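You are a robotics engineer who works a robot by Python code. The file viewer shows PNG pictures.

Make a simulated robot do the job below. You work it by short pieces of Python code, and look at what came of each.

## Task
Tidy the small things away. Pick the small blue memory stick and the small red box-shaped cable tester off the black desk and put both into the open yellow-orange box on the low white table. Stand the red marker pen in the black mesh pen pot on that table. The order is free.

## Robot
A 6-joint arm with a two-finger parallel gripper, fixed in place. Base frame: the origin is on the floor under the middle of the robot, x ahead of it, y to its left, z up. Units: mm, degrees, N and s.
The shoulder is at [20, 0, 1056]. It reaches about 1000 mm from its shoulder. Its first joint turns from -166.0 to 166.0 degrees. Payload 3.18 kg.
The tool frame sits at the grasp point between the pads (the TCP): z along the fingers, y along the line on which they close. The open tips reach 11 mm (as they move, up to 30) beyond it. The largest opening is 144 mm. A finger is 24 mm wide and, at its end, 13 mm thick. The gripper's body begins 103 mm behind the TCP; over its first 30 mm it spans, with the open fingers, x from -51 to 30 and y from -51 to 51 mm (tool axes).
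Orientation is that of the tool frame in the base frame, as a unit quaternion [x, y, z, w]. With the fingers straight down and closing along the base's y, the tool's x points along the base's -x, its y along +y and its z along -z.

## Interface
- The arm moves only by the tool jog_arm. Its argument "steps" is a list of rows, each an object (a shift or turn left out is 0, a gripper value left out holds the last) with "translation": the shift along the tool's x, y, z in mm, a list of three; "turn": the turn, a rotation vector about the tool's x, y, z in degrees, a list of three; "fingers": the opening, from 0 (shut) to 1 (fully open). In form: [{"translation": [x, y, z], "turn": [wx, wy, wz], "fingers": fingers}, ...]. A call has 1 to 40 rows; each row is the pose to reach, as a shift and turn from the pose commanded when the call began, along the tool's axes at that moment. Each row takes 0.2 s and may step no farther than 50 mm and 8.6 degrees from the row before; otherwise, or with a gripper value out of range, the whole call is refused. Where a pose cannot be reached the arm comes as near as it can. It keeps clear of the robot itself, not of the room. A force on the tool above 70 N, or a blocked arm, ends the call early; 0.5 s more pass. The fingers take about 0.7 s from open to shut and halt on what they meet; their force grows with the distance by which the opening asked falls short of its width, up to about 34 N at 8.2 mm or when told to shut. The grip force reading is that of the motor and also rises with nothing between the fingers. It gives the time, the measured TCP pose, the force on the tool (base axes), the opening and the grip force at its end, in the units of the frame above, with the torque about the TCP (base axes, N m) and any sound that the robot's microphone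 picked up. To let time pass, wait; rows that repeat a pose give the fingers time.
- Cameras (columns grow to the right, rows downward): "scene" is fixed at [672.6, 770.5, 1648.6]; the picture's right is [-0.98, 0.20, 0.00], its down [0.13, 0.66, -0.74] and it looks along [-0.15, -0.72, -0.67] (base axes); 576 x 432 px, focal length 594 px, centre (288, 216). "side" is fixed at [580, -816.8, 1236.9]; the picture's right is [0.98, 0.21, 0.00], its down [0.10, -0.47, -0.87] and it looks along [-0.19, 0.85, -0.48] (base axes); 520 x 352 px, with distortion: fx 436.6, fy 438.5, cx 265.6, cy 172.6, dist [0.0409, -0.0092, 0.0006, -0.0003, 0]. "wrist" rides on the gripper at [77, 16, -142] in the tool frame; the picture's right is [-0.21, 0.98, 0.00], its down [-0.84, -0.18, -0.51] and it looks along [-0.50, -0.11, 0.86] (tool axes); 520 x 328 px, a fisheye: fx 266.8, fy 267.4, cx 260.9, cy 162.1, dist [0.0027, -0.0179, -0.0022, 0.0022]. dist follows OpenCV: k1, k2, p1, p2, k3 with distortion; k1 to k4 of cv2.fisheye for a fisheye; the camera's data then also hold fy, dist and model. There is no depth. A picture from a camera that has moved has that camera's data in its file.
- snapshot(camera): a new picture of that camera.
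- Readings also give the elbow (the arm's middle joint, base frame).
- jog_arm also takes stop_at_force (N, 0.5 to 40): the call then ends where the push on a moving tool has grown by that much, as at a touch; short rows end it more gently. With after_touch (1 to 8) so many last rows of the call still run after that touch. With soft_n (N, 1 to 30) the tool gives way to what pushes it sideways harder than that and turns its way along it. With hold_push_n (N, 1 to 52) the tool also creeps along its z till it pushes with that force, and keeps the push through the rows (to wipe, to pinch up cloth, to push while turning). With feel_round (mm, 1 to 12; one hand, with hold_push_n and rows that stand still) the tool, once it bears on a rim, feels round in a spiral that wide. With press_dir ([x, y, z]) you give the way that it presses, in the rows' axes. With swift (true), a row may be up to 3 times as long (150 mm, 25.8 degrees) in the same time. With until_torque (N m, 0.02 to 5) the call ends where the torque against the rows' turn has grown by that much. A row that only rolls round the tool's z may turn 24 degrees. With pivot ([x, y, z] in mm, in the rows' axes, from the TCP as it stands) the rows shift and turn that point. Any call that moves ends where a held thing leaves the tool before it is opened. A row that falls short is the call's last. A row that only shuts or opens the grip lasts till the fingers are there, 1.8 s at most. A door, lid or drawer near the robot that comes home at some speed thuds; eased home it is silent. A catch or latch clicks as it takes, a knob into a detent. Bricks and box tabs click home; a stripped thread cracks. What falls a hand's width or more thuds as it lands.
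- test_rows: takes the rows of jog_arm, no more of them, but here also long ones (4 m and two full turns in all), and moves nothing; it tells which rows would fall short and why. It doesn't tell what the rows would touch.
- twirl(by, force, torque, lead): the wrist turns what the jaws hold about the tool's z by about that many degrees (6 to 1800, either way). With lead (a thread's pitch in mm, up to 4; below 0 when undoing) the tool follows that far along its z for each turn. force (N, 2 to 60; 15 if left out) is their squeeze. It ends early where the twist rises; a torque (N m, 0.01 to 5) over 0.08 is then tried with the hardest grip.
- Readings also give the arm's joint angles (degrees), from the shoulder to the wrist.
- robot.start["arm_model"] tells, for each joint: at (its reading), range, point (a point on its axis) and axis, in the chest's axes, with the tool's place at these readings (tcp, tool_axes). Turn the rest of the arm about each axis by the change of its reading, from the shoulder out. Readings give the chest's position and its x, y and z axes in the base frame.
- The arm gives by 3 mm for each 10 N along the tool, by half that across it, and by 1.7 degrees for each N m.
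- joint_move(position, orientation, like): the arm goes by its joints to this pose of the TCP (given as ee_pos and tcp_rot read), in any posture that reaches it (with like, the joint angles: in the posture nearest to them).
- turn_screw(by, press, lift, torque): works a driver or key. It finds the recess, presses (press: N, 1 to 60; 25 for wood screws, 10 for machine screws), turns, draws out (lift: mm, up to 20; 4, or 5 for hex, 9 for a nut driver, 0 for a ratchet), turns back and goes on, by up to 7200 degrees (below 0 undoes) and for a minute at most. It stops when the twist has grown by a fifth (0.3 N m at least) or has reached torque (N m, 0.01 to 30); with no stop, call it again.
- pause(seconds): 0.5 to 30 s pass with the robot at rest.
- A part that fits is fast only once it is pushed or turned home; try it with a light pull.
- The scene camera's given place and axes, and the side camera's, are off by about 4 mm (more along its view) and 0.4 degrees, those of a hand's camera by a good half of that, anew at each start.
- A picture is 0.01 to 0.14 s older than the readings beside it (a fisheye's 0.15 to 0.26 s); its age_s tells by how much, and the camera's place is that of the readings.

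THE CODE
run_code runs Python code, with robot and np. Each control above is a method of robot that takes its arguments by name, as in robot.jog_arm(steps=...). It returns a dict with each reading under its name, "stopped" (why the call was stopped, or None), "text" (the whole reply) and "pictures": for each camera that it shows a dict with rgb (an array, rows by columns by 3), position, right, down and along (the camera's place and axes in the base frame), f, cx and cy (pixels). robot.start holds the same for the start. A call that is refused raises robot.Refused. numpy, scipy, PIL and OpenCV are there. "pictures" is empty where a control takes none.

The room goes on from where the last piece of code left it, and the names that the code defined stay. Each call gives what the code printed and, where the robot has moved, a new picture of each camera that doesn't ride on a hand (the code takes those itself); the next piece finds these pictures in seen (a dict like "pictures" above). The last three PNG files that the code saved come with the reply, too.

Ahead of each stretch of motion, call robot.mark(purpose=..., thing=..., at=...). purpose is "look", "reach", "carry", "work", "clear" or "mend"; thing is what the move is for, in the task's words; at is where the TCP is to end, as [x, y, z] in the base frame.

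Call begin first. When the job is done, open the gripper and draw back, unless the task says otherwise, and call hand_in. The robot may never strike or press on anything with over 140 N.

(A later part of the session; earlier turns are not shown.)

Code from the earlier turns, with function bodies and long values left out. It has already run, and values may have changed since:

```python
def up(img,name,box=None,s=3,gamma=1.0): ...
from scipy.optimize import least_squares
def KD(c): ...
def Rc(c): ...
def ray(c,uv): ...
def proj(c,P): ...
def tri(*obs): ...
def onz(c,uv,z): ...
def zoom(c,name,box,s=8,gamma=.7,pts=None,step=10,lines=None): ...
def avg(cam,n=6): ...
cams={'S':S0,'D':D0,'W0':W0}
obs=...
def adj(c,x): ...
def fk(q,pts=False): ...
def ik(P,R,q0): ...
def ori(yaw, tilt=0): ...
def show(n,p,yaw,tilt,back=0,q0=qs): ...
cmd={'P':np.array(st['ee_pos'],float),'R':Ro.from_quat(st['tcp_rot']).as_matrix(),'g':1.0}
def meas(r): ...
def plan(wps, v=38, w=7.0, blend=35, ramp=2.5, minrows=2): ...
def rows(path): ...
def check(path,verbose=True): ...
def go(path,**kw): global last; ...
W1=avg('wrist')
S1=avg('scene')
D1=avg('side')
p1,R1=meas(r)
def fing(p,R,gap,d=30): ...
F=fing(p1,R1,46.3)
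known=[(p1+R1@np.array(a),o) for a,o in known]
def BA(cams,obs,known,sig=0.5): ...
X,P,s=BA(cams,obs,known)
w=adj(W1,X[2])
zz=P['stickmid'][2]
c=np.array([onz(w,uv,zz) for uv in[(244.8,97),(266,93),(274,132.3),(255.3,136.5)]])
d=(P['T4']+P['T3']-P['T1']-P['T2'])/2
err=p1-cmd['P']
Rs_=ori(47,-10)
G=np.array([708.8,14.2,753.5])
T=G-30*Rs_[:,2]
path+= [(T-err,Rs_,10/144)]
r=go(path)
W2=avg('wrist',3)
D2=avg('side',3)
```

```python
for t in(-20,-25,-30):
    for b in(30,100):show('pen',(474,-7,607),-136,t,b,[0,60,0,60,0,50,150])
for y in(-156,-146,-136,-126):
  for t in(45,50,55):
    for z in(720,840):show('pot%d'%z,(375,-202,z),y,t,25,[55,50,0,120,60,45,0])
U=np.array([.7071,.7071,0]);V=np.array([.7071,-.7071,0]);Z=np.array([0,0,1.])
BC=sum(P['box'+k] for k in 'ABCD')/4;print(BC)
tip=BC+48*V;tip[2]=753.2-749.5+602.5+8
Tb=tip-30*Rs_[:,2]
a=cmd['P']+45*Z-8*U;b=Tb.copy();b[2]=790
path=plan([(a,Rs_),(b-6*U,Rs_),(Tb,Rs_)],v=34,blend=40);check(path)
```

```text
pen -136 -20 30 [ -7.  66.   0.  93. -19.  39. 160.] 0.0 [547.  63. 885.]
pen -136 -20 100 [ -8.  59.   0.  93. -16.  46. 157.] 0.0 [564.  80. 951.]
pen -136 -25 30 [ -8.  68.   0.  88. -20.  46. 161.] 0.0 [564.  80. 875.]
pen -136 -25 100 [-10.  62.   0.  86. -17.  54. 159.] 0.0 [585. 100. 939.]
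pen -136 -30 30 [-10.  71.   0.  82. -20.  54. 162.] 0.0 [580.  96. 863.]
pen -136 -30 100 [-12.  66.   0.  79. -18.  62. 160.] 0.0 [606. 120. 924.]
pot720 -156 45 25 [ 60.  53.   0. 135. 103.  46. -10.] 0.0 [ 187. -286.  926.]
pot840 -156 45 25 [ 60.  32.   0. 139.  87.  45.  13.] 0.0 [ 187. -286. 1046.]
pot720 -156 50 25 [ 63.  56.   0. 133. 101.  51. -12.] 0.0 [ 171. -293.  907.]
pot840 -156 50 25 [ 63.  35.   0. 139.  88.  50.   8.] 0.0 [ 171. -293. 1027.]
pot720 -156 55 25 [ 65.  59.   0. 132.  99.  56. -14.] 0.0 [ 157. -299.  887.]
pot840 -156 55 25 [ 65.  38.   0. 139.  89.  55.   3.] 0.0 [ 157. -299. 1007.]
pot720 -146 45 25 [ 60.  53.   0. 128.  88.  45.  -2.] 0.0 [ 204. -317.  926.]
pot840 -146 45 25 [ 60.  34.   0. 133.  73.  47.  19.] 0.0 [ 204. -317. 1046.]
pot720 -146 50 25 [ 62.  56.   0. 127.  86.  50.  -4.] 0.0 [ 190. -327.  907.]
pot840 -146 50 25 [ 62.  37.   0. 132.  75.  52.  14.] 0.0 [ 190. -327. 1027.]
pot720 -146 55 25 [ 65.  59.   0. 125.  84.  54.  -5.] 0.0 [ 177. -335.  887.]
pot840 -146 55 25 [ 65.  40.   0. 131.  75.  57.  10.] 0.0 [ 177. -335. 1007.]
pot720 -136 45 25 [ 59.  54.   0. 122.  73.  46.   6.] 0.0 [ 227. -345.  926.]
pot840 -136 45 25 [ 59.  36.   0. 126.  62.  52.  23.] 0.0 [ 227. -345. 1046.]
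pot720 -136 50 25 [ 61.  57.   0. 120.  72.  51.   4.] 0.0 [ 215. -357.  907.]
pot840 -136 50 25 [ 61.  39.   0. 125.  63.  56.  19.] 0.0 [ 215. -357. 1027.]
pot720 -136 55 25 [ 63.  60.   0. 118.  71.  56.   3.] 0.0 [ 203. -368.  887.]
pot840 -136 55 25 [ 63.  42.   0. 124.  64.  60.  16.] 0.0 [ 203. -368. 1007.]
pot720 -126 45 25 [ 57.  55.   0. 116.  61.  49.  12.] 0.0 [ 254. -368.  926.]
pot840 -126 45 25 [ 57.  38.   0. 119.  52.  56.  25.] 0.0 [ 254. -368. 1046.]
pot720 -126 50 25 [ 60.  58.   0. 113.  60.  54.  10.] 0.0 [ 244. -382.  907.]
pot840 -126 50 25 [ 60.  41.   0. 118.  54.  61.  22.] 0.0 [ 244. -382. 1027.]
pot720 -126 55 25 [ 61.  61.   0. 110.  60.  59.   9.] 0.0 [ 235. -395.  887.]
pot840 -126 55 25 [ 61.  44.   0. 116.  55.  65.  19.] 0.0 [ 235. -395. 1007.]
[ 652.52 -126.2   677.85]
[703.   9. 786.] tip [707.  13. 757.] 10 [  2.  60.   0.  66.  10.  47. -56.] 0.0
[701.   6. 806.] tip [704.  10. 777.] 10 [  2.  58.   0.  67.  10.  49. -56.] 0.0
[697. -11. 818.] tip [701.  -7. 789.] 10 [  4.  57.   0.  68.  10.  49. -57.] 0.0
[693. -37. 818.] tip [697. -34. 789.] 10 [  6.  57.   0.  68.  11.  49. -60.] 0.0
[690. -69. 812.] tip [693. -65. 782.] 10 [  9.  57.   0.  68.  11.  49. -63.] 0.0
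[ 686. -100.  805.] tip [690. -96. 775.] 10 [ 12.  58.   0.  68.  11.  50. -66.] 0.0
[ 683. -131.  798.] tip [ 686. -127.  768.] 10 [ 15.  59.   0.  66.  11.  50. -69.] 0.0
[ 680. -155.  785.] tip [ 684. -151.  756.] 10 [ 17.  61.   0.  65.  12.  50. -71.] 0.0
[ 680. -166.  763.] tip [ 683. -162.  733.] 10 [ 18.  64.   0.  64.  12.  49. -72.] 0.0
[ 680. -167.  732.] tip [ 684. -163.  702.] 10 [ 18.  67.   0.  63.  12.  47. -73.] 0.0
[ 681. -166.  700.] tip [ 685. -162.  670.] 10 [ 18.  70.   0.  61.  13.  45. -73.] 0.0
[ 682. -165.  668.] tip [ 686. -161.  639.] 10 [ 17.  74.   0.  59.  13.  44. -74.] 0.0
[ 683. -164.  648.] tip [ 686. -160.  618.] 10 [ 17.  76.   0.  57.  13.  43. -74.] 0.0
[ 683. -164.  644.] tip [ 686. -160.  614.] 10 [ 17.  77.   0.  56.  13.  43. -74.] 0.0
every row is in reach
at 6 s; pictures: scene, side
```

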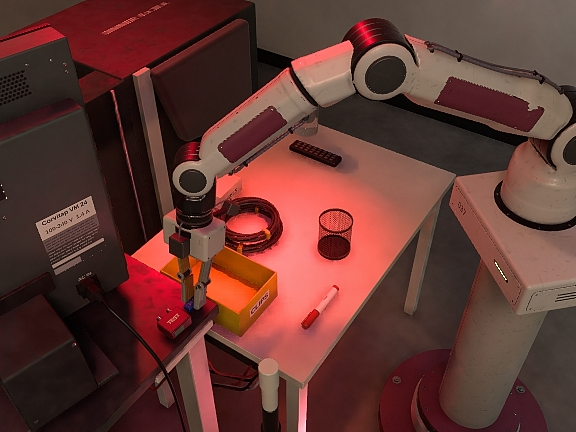

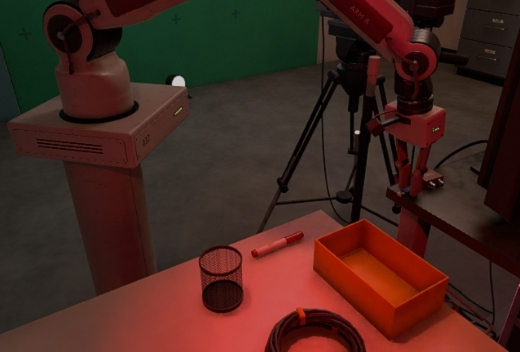

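```python
robot.mark(purpose='carry',thing='small blue memory stick',at=(Tb-8*Z).round(1).tolist())
r=go(path)
if not r['stopped'] and r['finger_gap']>14:
    r=go([(Tb-k*Z,Rs_,cmd['g']) for k in(4,7,9,11,13)],stop_at_force=2.5)
W3=avg('wrist',3)
zoom(W3,'a.png',(0,0,520,328),2,step=40)
```

```text
time_s: 9.4
ee_pos: [684.6, -164.6, 641.9]
tcp_rot: [-0.396, 0.914, 0.034, 0.082]
contact_force: [0.5, 0.4, -0.2]
ft_torque: [-0.03, -0.02, 0.03]
finger_gap: 18.4
finger_force: 29.1
joint angles: [17.4, 76.9, 0.0, 56.6, 13.4, 42.8, -73.8]
elbow: [396.2, -115.2, 1108.9]
joints allow a turn about the tool's z of: [240.0, -90.0]
chest position: [-1.0, 0.3, 1057.0]
chest axes: [[1.0, 0.0, 0.0], [0.0, 1.0, 0.0], [0.0, 0.0, 1.0]]
stopped None err [ 1.69 -0.65 -1.84] [ 0.03 -0.24 -0.16]
time_s: 10.8
ee_pos: [683.9, -164.0, 636.8]
tcp_rot: [-0.396, 0.914, 0.034, 0.082]
contact_force: [0.4, 0.4, 0.6]
ft_torque: [-0.05, -0.01, -0.01]
finger_gap: 17.9
finger_force: 29.2
joint angles: [17.4, 77.6, 0.0, 56.1, 13.5, 42.6, -73.8]
elbow: [392.5, -118.2, 1101.0]
joints allow a turn about the tool's z of: [240.0, -90.0]
chest position: [-1.0, 0.3, 1057.0]
chest axes: [[1.0, 0.0, 0.0], [0.0, 1.0, 0.0], [0.0, 0.0, 1.0]]
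stopped in row 5: the force on the tool changed by as much as was asked; the commanded pose now lies on the row's line, as far along as the tool got
stopped stopped in row 5: the force on the tool changed by as much as was asked; the commanded pose now lies on the row's line, as far along as the tool got err [ 0.99 -0.05  6.06] [ 0.03 -0.24 -0.16]
at 11 s; pictures: scene, side, a.png
```

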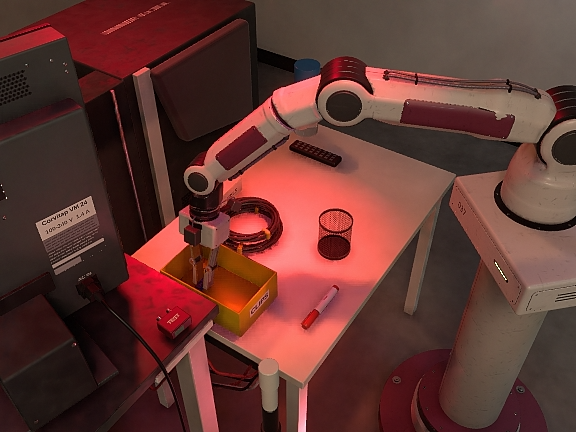

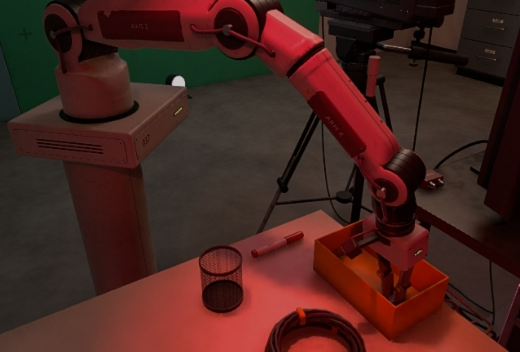

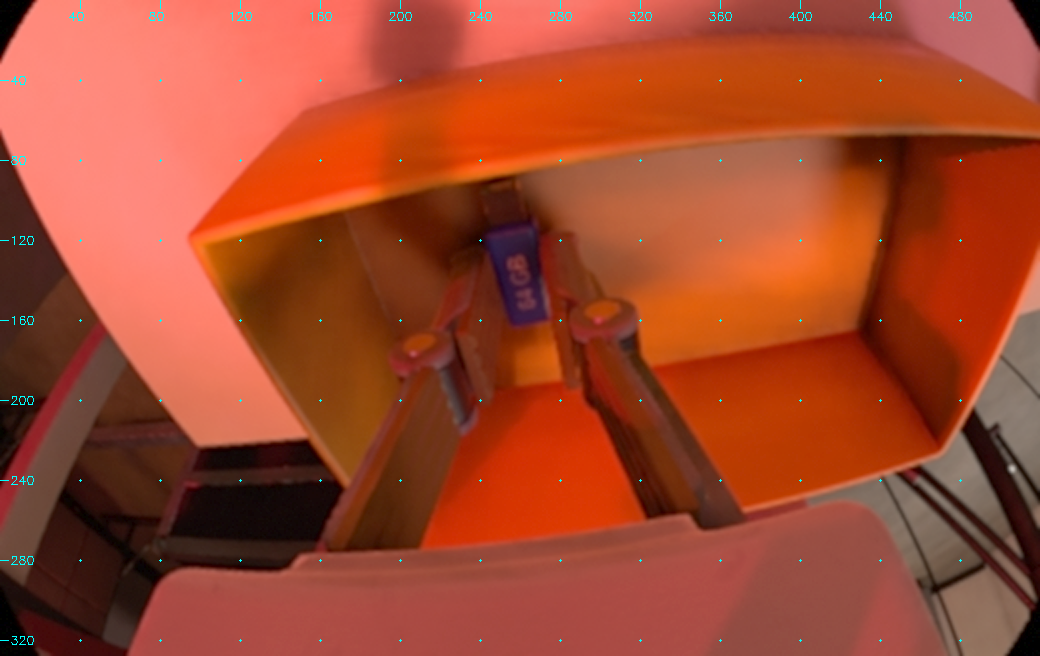

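```python
up1=cmd['P']+100*Z-6*U
robot.mark(purpose='clear',thing='small blue memory stick',at=up1.round(1).tolist())
p0=(cmd['P'].copy(),cmd['R'].copy(),34/144);cmd['g']=34/144
path=[p0]+plan([(up1,cmd['R'],36)],v=36,ramp=2)
r=go(path)
Rt=ori(-49.8,-20);vt=np.array([np.cos(np.radians(-49.8)),np.sin(np.radians(-49.8)),0])
Gt=np.array([748,59.8,757.])+2.5*vt;pre=Gt-80*Rt[:,2]
path=plan([((682,-125,825),ori(15,-13),50),(pre,Rt,72)],v=38,w=7.5,blend=60);check(path)
W3=avg('wrist',3)
zoom(W3,'a.png',(0,0,520,328),2,step=40)
```

```text
time_s: 12.8
ee_pos: [679.1, -167.2, 734.6]
tcp_rot: [-0.396, 0.914, 0.034, 0.082]
contact_force: [-0.4, -0.4, -0.5]
ft_torque: [-0.01, 0.04, 0.01]
finger_gap: 34.0
finger_force: 0.0
joint angles: [17.8, 66.0, 0.0, 63.6, 12.5, 46.7, -72.9]
elbow: [379.7, -115.9, 1179.9]
joints allow a turn about the tool's z of: [240.0, -100.0]
chest position: [-1.0, 0.3, 1057.0]
chest axes: [[1.0, 0.0, 0.0], [0.0, 1.0, 0.0], [0.0, 0.0, 1.0]]
stopped None err [-0.56  1.04 -2.2 ] [ 0. -0.  0.]
[ 680. -167.  739.] tip [ 684. -163.  710.] 36 [ 18.  66.   0.  64.  13.  47. -72.] 0.0
[ 680. -161.  752.] tip [ 684. -157.  723.] 38 [ 17.  63.   0.  66.  13.  45. -67.] 0.0
[ 681. -151.  772.] tip [ 686. -148.  742.] 42 [ 16.  60.   0.  70.  12.  43. -59.] 0.0
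[ 681. -141.  791.] tip [ 687. -139.  762.] 45 [ 15.  57.   0.  73.  12.  42. -51.] 0.0
[ 682. -130.  808.] tip [ 689. -128.  779.] 48 [ 14.  55.   0.  75.  11.  40. -41.] 0.0
[ 685. -114.  820.] tip [ 692. -113.  790.] 51 [ 12.  53.   0.  77.   8.  38. -31.] 0.0
[689. -95. 826.] tip [697. -95. 796.] 53 [  9.  52.   0.  78.   5.  36. -19.] 0.0
[695. -73. 827.] tip [702. -74. 798.] 56 [ 6. 51.  0. 79.  1. 35. -6.] 0.0
[700. -51. 828.] tip [708. -52. 799.] 58 [ 3. 51.  0. 79. -4. 34.  8.] 0.0
[706. -28. 828.] tip [714. -31. 800.] 60 [ 0. 52.  0. 78. -9. 35. 22.] 0.0
[711.  -6. 829.] tip [719.  -9. 801.] 63 [ -3.  53.   0.  76. -14.  37.  35.] 0.0
[717.  17. 830.] tip [725.  12. 801.] 65 [ -6.  54.   0.  73. -17.  40.  48.] 0.0
[722.  39. 831.] tip [730.  33. 802.] 68 [ -8.  56.   0.  69. -20.  44.  59.] 0.0
[728.  62. 832.] tip [735.  54. 803.] 70 [-11.  58.   0.  65. -22.  48.  68.] 0.0
[731.  76. 832.] tip [738.  68. 804.] 72 [-12.  60.   0.  61. -22.  52.  74.] 0.0
[732.  79. 832.] tip [739.  71. 804.] 72 [-13.  60.   0.  60. -23.  52.  75.] 0.0
every row is in reach
at 13 s; pictures: scene, side, a.png
```

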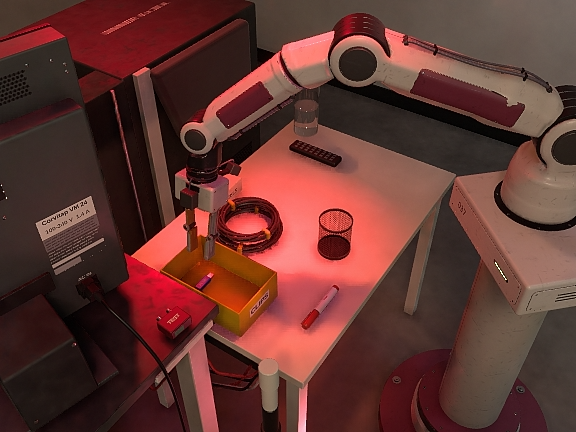

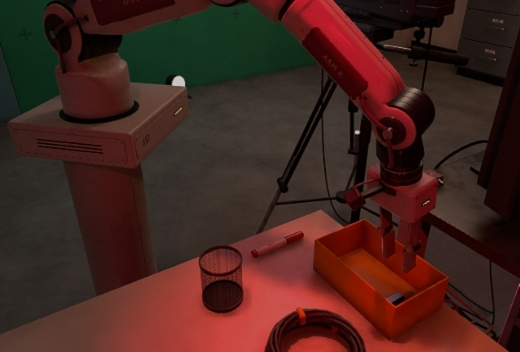

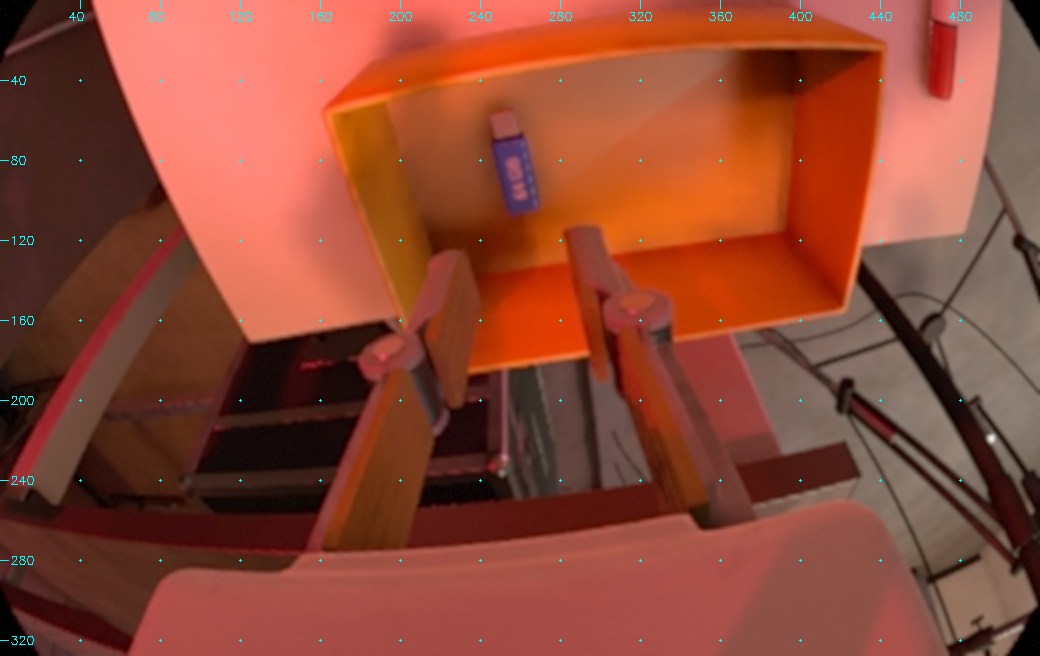

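```python
robot.mark(purpose='reach',thing='small red box-shaped cable tester',at=(Gt-30*Rt[:,2]).round(1).tolist())
r=go(path)
W4=avg('wrist',4);w=adj(W4,X[2])
F=fing(Gt-30*Rt[:,2],Rt,72)
zoom(w,'a.png',(160,50,360,220),6,step=10,lines=F,pts=[P['T%d'%i] for i in(1,2,3,4)])
```

```text
time_s: 16.5
ee_pos: [731.3, 79.3, 830.8]
tcp_rot: [0.415, 0.893, -0.074, 0.157]
contact_force: [-0.7, 0.9, 0.2]
ft_torque: [0.03, 0.02, -0.02]
finger_gap: 70.2
finger_force: 0.1
joint angles: [-12.9, 60.1, 0.0, 60.5, -22.6, 52.2, 75.5]
elbow: [370.1, 81.1, 1218.1]
joints allow a turn about the tool's z of: [90.0, -240.0]
chest position: [-1.0, 0.3, 1057.0]
chest axes: [[1.0, 0.0, 0.0], [0.0, 1.0, 0.0], [0.0, 0.0, 1.0]]
stopped None err [-0.65  0.51 -1.38] [-0.06  0.09 -0.07]
at 16 s; pictures: scene, side, a.png
```

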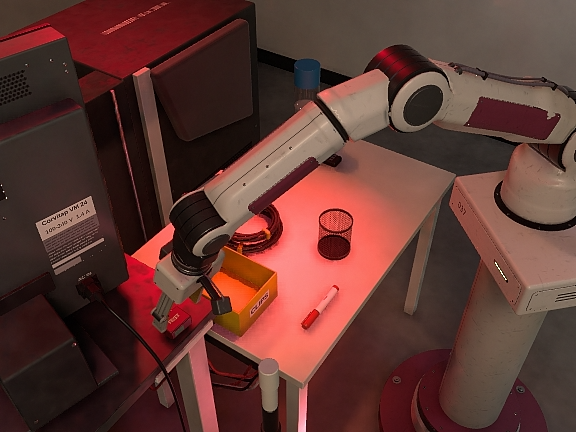

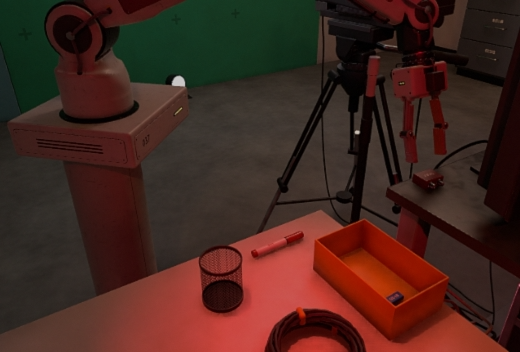

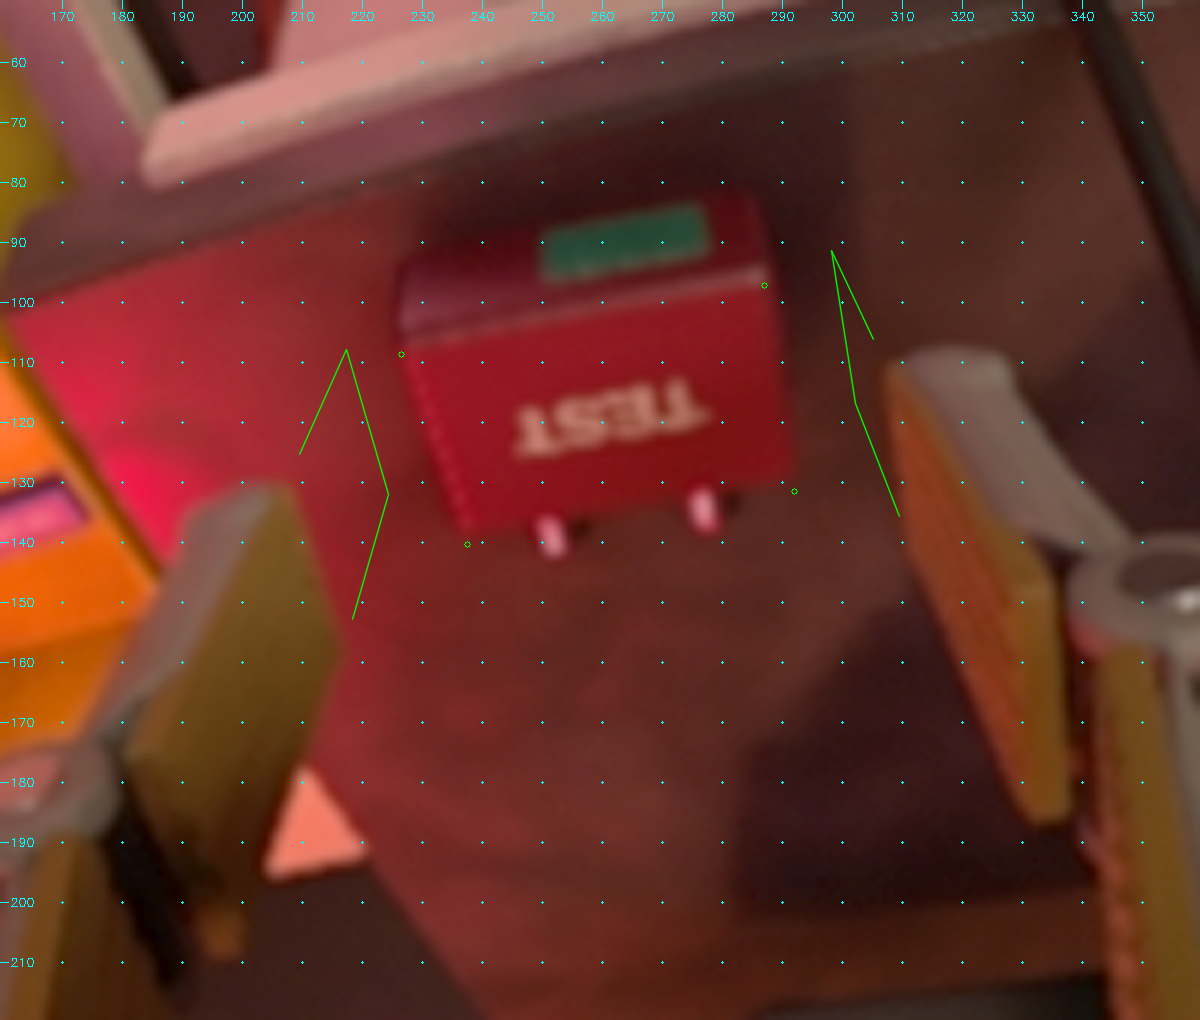

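```python
T=Gt-30*Rt[:,2]-1.0*vt+np.array([.5,-.3,1.5])
path=plan([(T,Rt,68)],v=17,ramp=2)+[(T,Rt,41/144)]
r=go(path);Tgrip=meas(r)[0]
W5=avg('wrist',3);zoom(W5,'a.png',(160,60,360,240),5,step=20)
Rb=ori(-133,-20)
tip=BC-33*V-8*U;Tb=tip-30*Rb[:,2];Tb[2]=Tgrip[2]-146.3+9
a=cmd['P']+48*Z-10*vt;b=Tb.copy();b[2]=800
path=plan([(a,Rt),(b-3*U,ori(-125,-20)),(Tb+60*Z,Rb),(Tb,Rb)],v=34,w=7.5,blend=40);check(path)
```

```text
time_s: 18.3
ee_pos: [742.0, 66.2, 785.3]
tcp_rot: [0.414, 0.894, -0.075, 0.155]
contact_force: [-0.3, -0.5, 0.4]
ft_torque: [-0.01, -0.04, -0.03]
finger_gap: 52.2
finger_force: 33.2
joint angles: [-11.6, 65.7, 0.0, 56.7, -22.9, 50.3, 74.9]
elbow: [386.2, 74.8, 1181.5]
joints allow a turn about the tool's z of: [90.0, -240.0]
chest position: [-1.0, 0.3, 1057.0]
chest axes: [[1.0, 0.0, 0.0], [0.0, 1.0, 0.0], [0.0, 0.0, 1.0]]
stopped None err [-0.85  0.01 -1.39] [-0.08  0.36  0.05]
[742.  67. 791.] tip [749.  59. 763.] 41 [-12.  65.   0.  57. -23.  50.  75.] 0.0
[740.  70. 811.] tip [746.  62. 783.] 41 [-12.  63.   0.  58. -23.  52.  75.] 0.0
[732.  65. 827.] tip [739.  57. 798.] 41 [-12.  61.   0.  59. -23.  53.  78.] 0.0
[723.  52. 830.] tip [729.  44. 802.] 41 [-11.  60.   0.  60. -23.  55.  83.] 0.0
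[713.  35. 827.] tip [717.  26. 799.] 41 [-10.  60.   0.  61. -24.  56.  89.] 0.0
[703.  18. 824.] tip [705.   8. 796.] 41 [ -9.  60.   0.  62. -24.  58.  95.] 0.0
[692.   1. 820.] tip [694.  -9. 792.] 41 [ -8.  60.   0.  62. -23.  59. 101.] 0.0
[682. -16. 817.] tip [682. -26. 789.] 41 [ -6.  60.   0.  63. -23.  61. 106.] 0.0
[671. -33. 814.] tip [670. -43. 786.] 41 [ -5.  60.   0.  63. -22.  62. 112.] 0.0
[661. -50. 810.] tip [659. -60. 782.] 41 [ -3.  61.   0.  63. -22.  63. 117.] 0.0
[650. -67. 807.] tip [647. -77. 779.] 41 [ -2.  61.   0.  63. -21.  65. 122.] 0.0
[640. -84. 804.] tip [635. -93. 775.] 41 [  0.  61.   0.  63. -20.  66. 126.] 0.0
[633. -96. 793.] tip [ 627. -105.  765.] 41 [  2.  62.   0.  63. -19.  67. 130.] 0.0
[ 629. -102.  770.] tip [ 623. -110.  742.] 41 [  3.  65.   0.  61. -18.  66. 134.] 0.0
[ 630. -102.  738.] tip [ 623. -110.  710.] 41 [  3.  69.   0.  59. -17.  66. 137.] 0.0
[ 630. -101.  705.] tip [ 623. -109.  677.] 41 [  3.  73.   0.  56. -17.  65. 138.] 0.0
[ 631. -101.  673.] tip [ 624. -109.  645.] 41 [  3.  77.   0.  53. -17.  64. 139.] 0.0
[ 631. -101.  652.] tip [ 624. -109.  624.] 41 [  3.  79.   0.  51. -17.  64. 140.] 0.0
[ 631. -101.  648.] tip [ 624. -109.  620.] 41 [  3.  80.   0.  51. -17.  64. 140.] 0.0
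would fall short: row 6, 7, 8, 9, 10, 11, 12, 13, 14, 15, 16, 17, 18, 19 (row 6: joint 5 at its end (1 is at the shoulder); short by 9.0 mm and 4.0 degrees; another posture of the arm reaches the last pose)
at 18 s; pictures: scene, side, a.png
```

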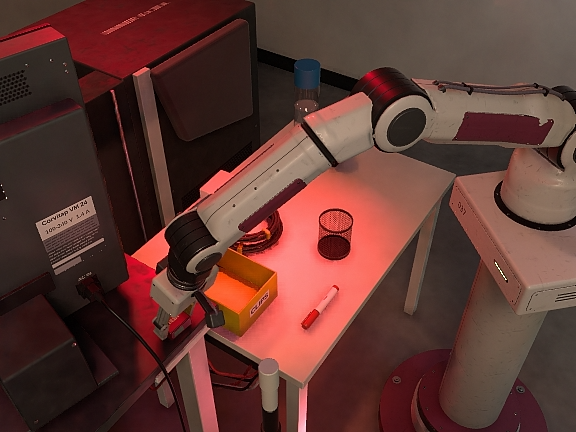

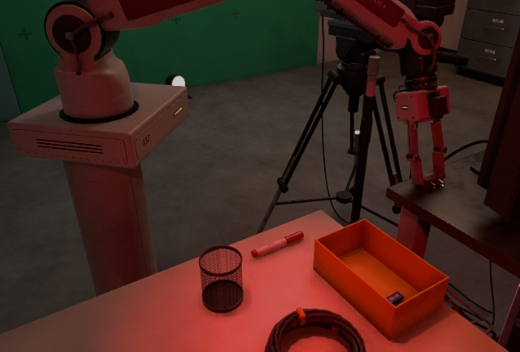

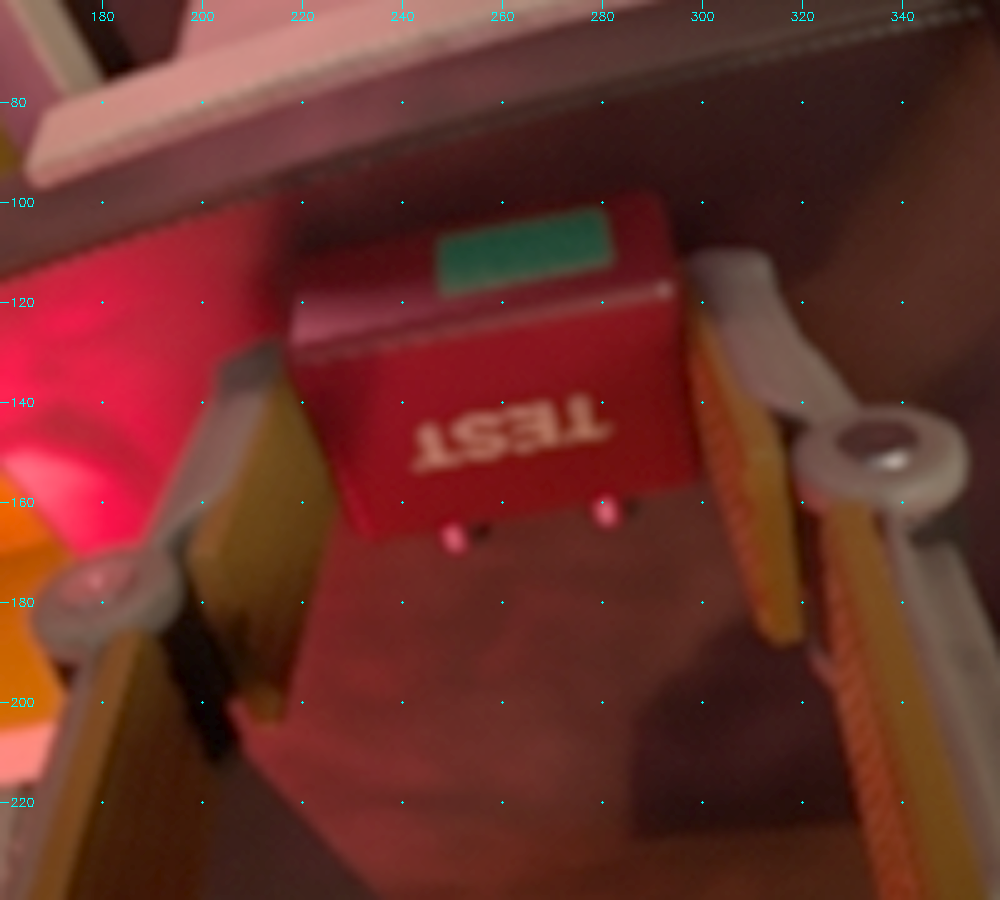

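```python
Rb=ori(-45,-20)
tip=BC-22*V;Tb=tip-30*Rb[:,2];Tb[2]=Tgrip[2]-146.3+10
a=cmd['P']+46*Z-10*vt-4*U;b=Tb.copy();b[2]=815
path=plan([(a,Rt),(b,Rb),(Tb,Rb)],v=34,w=7.5,blend=42);check(path)
pp,RR=meas(r);w=adj(W5,X[2])
for uv in[(166,182),(353,152)]:
    o,d=ray(w,uv);o=RR.T@(o-pp);d=RR.T@d;print(o+d*(16-o[0])/d[0])
print([ (round(float((p+30*R[:,2]-P['deskcorner'])@U)),round(p[2]-Tgrip[2])) for p,R,g in path])
```

```text
[742.  67. 791.] tip [749.  59. 763.] 41 [-12.  65.   0.  57. -23.  50.  75.] 0.0
[738.  69. 811.] tip [744.  61. 783.] 41 [-12.  63.   0.  59. -23.  51.  75.] 0.0
[726.  56. 825.] tip [733.  48. 797.] 41 [-11.  59.   0.  64. -23.  49.  74.] 0.0
[711.  33. 829.] tip [718.  25. 801.] 41 [ -9.  56.   0.  71. -24.  45.  74.] 0.0
[694.   4. 826.] tip [701.  -3. 798.] 41 [ -7.  53.   0.  77. -25.  41.  73.] 0.0
[677. -24. 823.] tip [684. -32. 795.] 41 [ -4.  50.   0.  83. -27.  36.  71.] 0.0
[660. -53. 820.] tip [667. -60. 792.] 41 [ -1.  48.   0.  88. -28.  33.  70.] 0.0
[644. -80. 816.] tip [651. -87. 787.] 41 [  2.  47.   0.  93. -29.  29.  69.] 0.0
[634. -97. 801.] tip [ 641. -104.  772.] 41 [  3.  48.   0.  95. -32.  26.  69.] 0.0
[ 630. -103.  774.] tip [ 637. -111.  746.] 41 [  4.  50.   0.  96. -35.  23.  72.] 0.0
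[ 630. -103.  741.] tip [ 637. -111.  713.] 41 [  4.  54.   0.  95. -40.  20.  77.] 0.0
[ 630. -103.  707.] tip [ 637. -111.  679.] 41 [  4.  58.   0.  94. -45.  18.  83.] 0.0
[ 630. -103.  675.] tip [ 637. -111.  646.] 41 [  4.  62.   0.  92. -51.  17.  89.] 0.0
[ 630. -103.  653.] tip [ 637. -111.  625.] 41 [  4.  64.   0.  91. -54.  16.  92.] 0.0
[ 630. -103.  649.] tip [ 637. -111.  621.] 41 [  4.  65.   0.  90. -55.  16.  93.] 0.0
every row is in reach
[ 16.   -41.44 -39.86]
[ 16.    47.44 -43.41]
[(84, 6), (82, 26), (65, 40), (38, 44), (6, 41), (-26, 38), (-58, 35), (-88, 30), (-108, 15), (-115, -11), (-115, -45), (-115, -78), (-115, -111), (-115, -132), (-115, -136)]
at 18 s; pictures: scene, side
```

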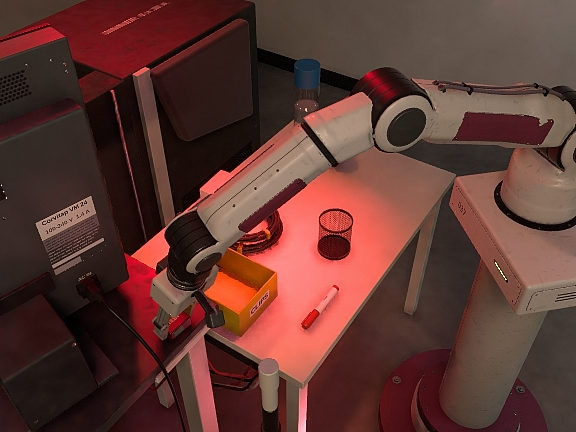

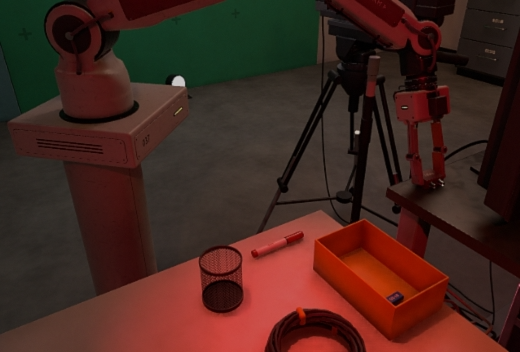

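```python
robot.mark(purpose='carry',thing='small red box-shaped cable tester',at=(Tb-10*Z).round(1).tolist())
r=go(path)
if not r['stopped'] and r['finger_gap']>47:
    r=go([(Tb-k*Z,Rb,cmd['g']) for k in(4,7,9,11,13,15)],stop_at_force=3)
W6=avg('wrist',3)
zoom(W6,'a.png',(0,0,520,328),2,step=40)
```

```text
time_s: 20.3
ee_pos: [657.6, -59.3, 817.8]
tcp_rot: [0.385, 0.907, -0.065, 0.159]
contact_force: [-0.7, -0.5, -0.2]
ft_torque: [0.02, 0.01, 0.05]
finger_gap: 41.2
finger_force: 0.0
joint angles: [-0.4, 48.0, 0.0, 89.6, -27.8, 31.3, 68.8]
elbow: [334.4, 3.6, 1291.3]
joints allow a turn about the tool's z of: [100.0, -240.0]
chest position: [-1.0, 0.3, 1057.0]
chest axes: [[1.0, 0.0, 0.0], [0.0, 1.0, 0.0], [0.0, 0.0, 1.0]]
stopped in row 8: the held thing left the tool; the commanded pose is now the measured one
stopped stopped in row 8: the held thing left the tool; the commanded pose is now the measured one err [ 27.89  44.09 168.8 ] [ 0.34 -0.03 -0.95]
at 20 s; pictures: scene, side, a.png
```

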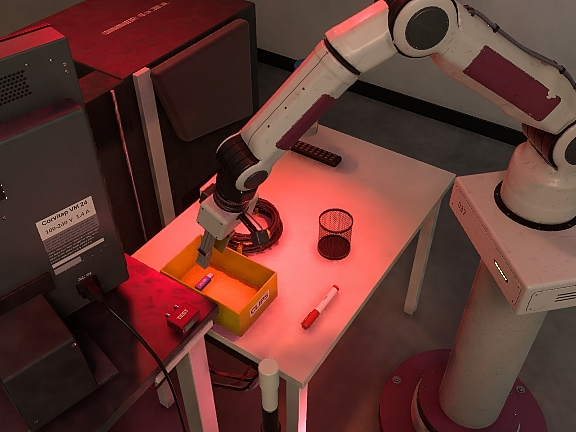

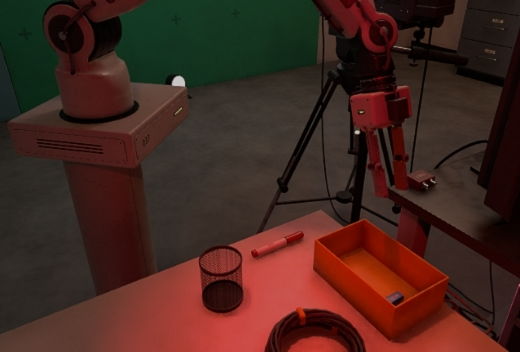

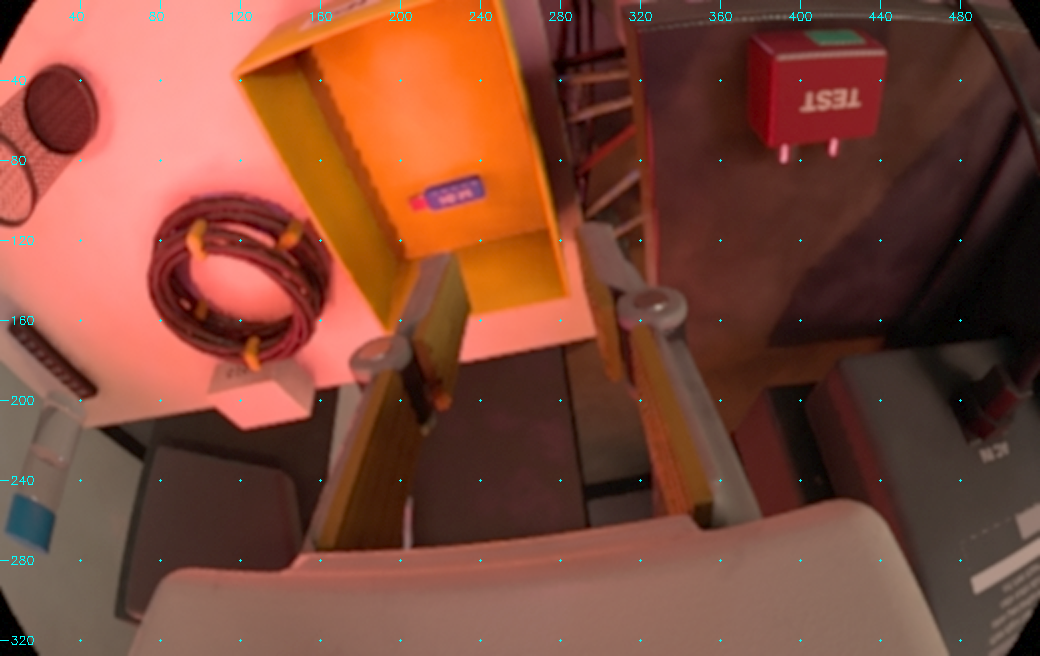

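```python
W6=avg('wrist',6);S6=avg('scene');D6=avg('side')
TT=[P['T%d'%i] for i in(1,2,3,4)]
zoom(adj(W6,X[2]),'a.png',(355,0,465,95),10,pts=TT);zoom(adj(S6,X[0]),'b.png',(150,290,225,350),13,pts=TT);zoom(adj(D6,X[1]),'c.png',(385,155,455,210),14,pts=TT)
```

```text
at 20 s; pictures: a.png, b.png, c.png
```

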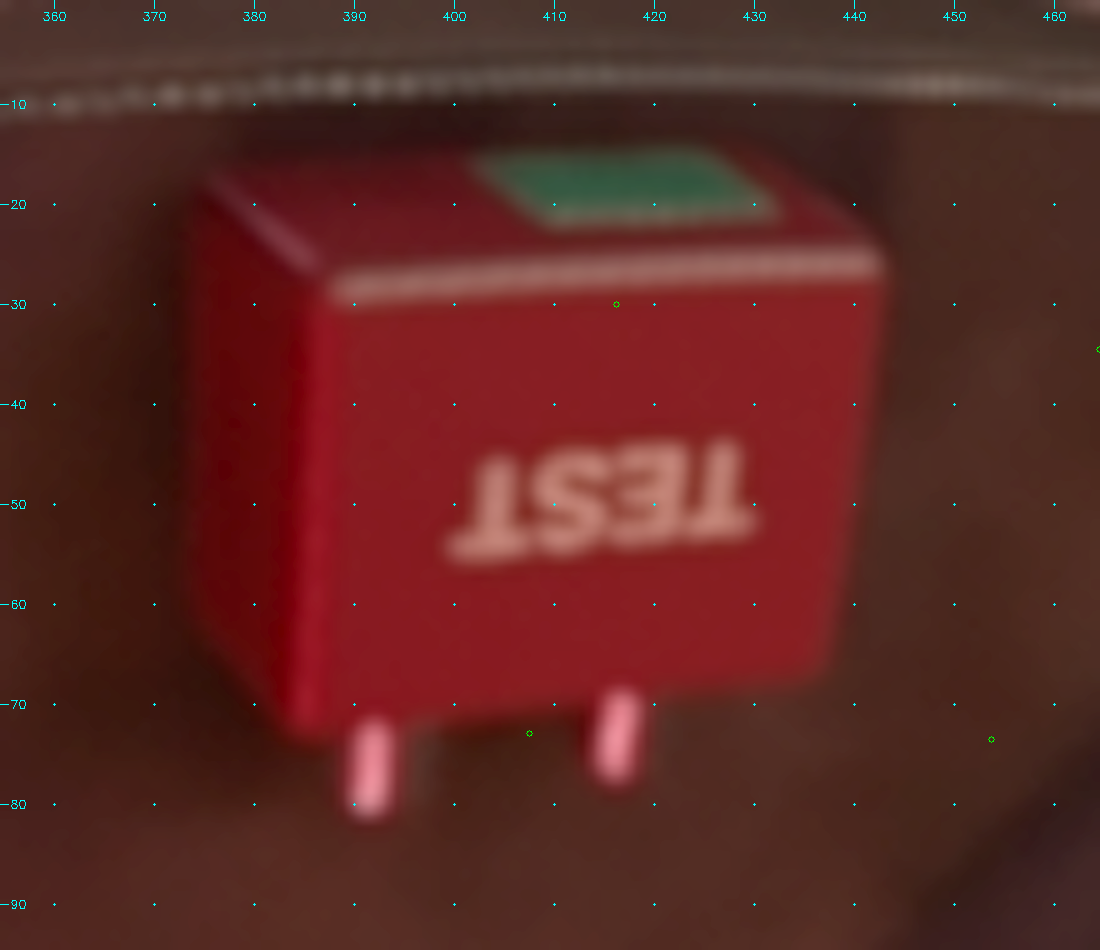

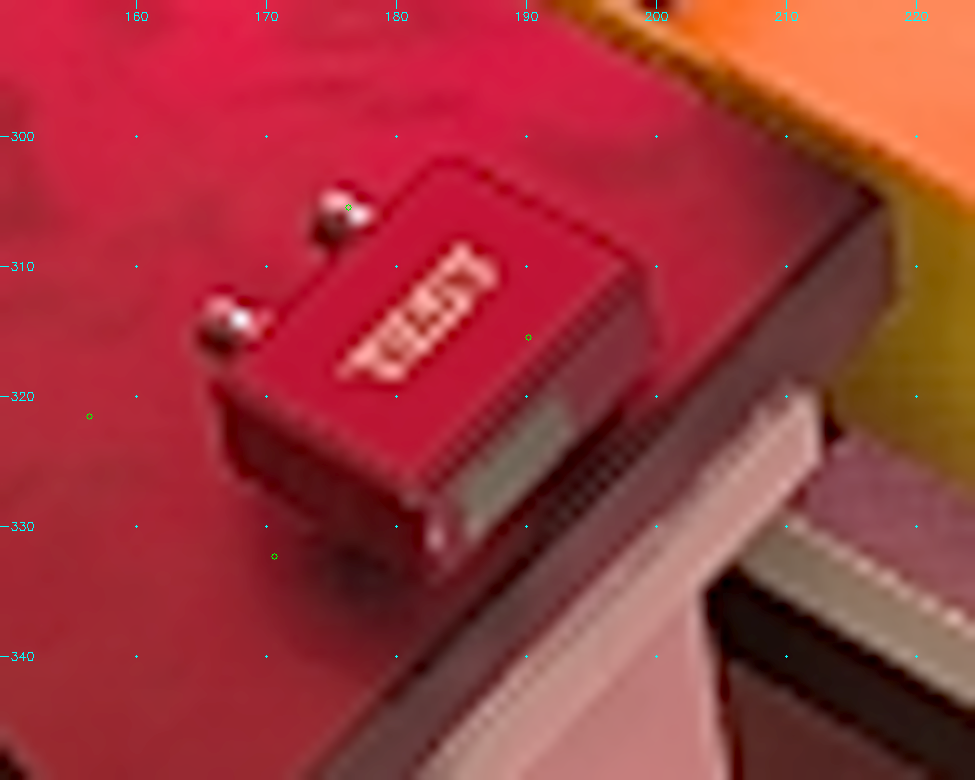

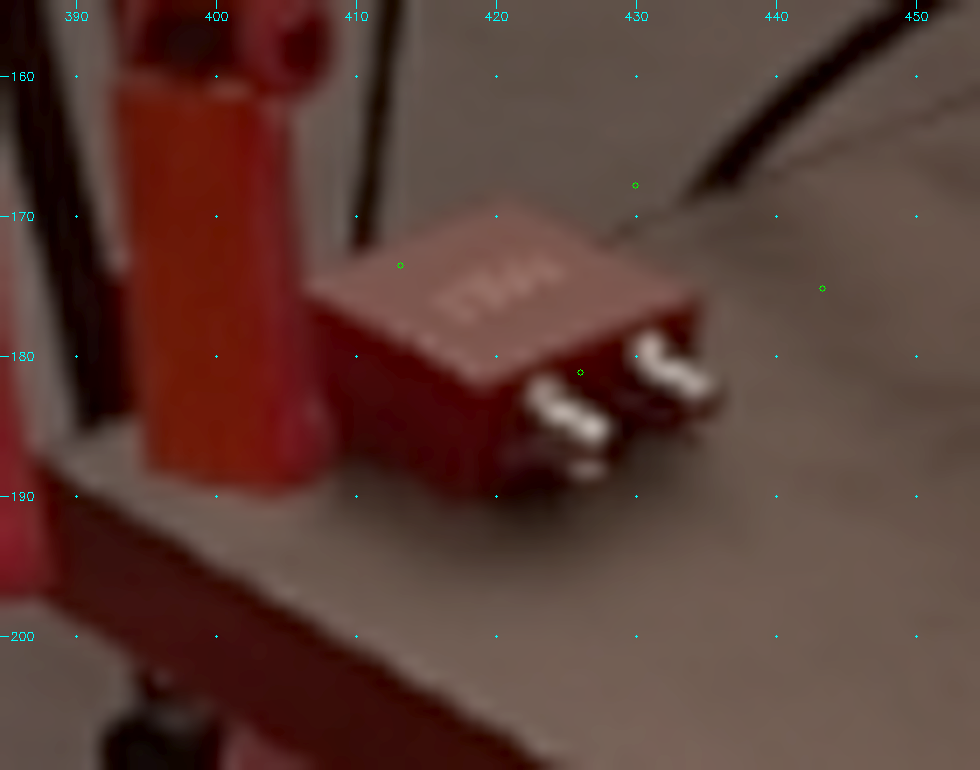

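```python
w=adj(W6,X[2]);s_=adj(S6,X[0]);d_=adj(D6,X[1])
N=[]
for a,b,c in [((386,28),(199,309.7),(405.8,175.3)),((383.3,74.5),(184,301.3),(419,182.5)),((437.5,67.8),(165.5,318.7),(435.3,175.5)),((443.5,25.3),(181.3,328),(420.7,168.2))]:
    t=tri((w,a),(s_,b),(d_,c));print(t);N.append(t[0])
N=np.array(N);print(N.mean(0));d=(N[2]+N[3]-N[0]-N[1])/2;print(np.degrees(np.arctan2(d[1],d[0])),np.linalg.norm(d));d=(N[2]+N[1]-N[0]-N[3])/2;print(np.degrees(np.arctan2(d[1],d[0])),np.linalg.norm(d))
print(tri((w,(430.5,13.5)),(s_,(183,334.3))))
zoom(adj(W5,X[2]),'a.png',(160,60,360,240),5,step=20,lines=fing(pp,RR,52.2),pts=TT)
```

```text
(array([700.2,  44.7, 768.6]), [[3.6, -0.5], [-0.1, -0.9], [-0.7, 0.9]])
(array([725.9,  17.9, 769.4]), [[3.1, -2.3], [-0.0, -1.5], [-0.2, 1.0]])
(array([762.1,  54.4, 770.3]), [[2.4, -1.1], [0.1, -1.0], [-0.1, 0.9]])
(array([734.9,  81.5, 769.9]), [[3.0, -0.7], [0.3, -0.9], [-0.1, 1.1]])
[730.77  49.62 769.55]
45.95351716948732 51.00132351223838
-45.53646165919924 37.76592379381179
(array([734.9,  81.2, 747.8]), [[0.0, 0.1], [0.0, -0.0]])
at 20 s; pictures: a.png
```

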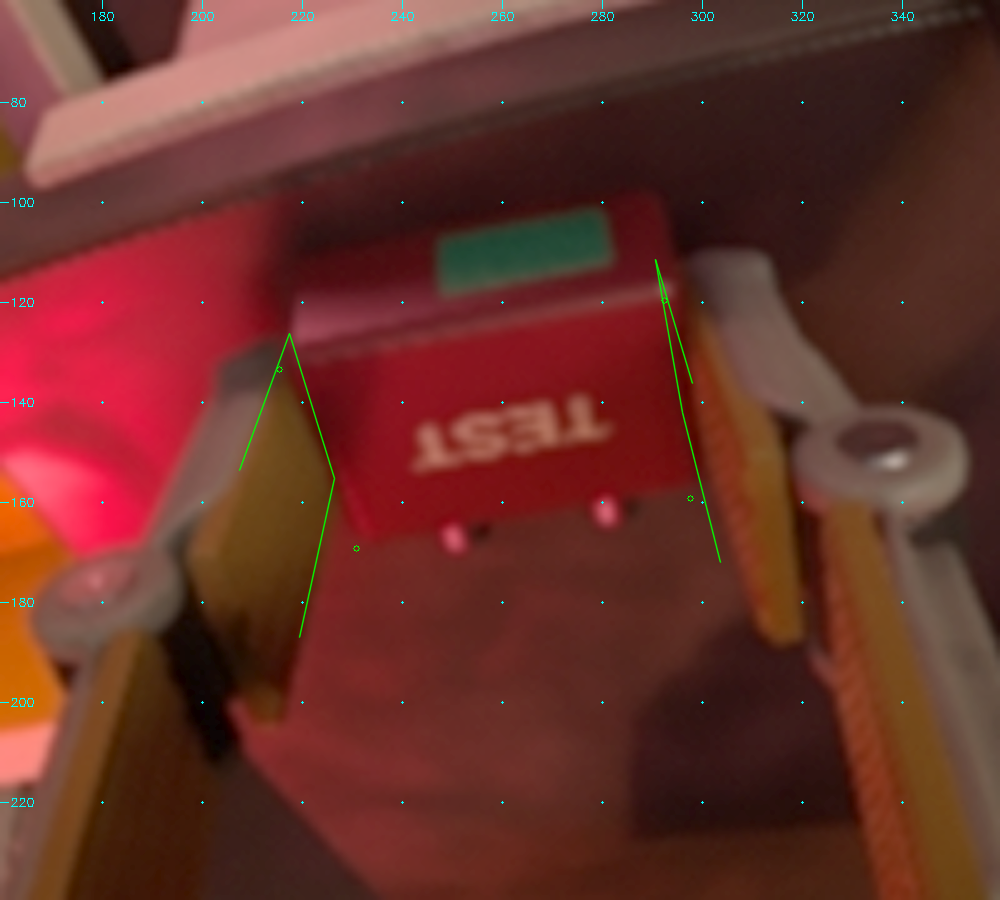

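```python
zoom(W5,'a.png',(170,95,360,215),7,gamma=.55);zoom(W6,'b.png',(170,95,360,215),7,gamma=.55);zoom(W2,'c.png',(170,95,360,215),7,gamma=.55)
```

```text
at 20 s; pictures: a.png, b.png, c.png
```

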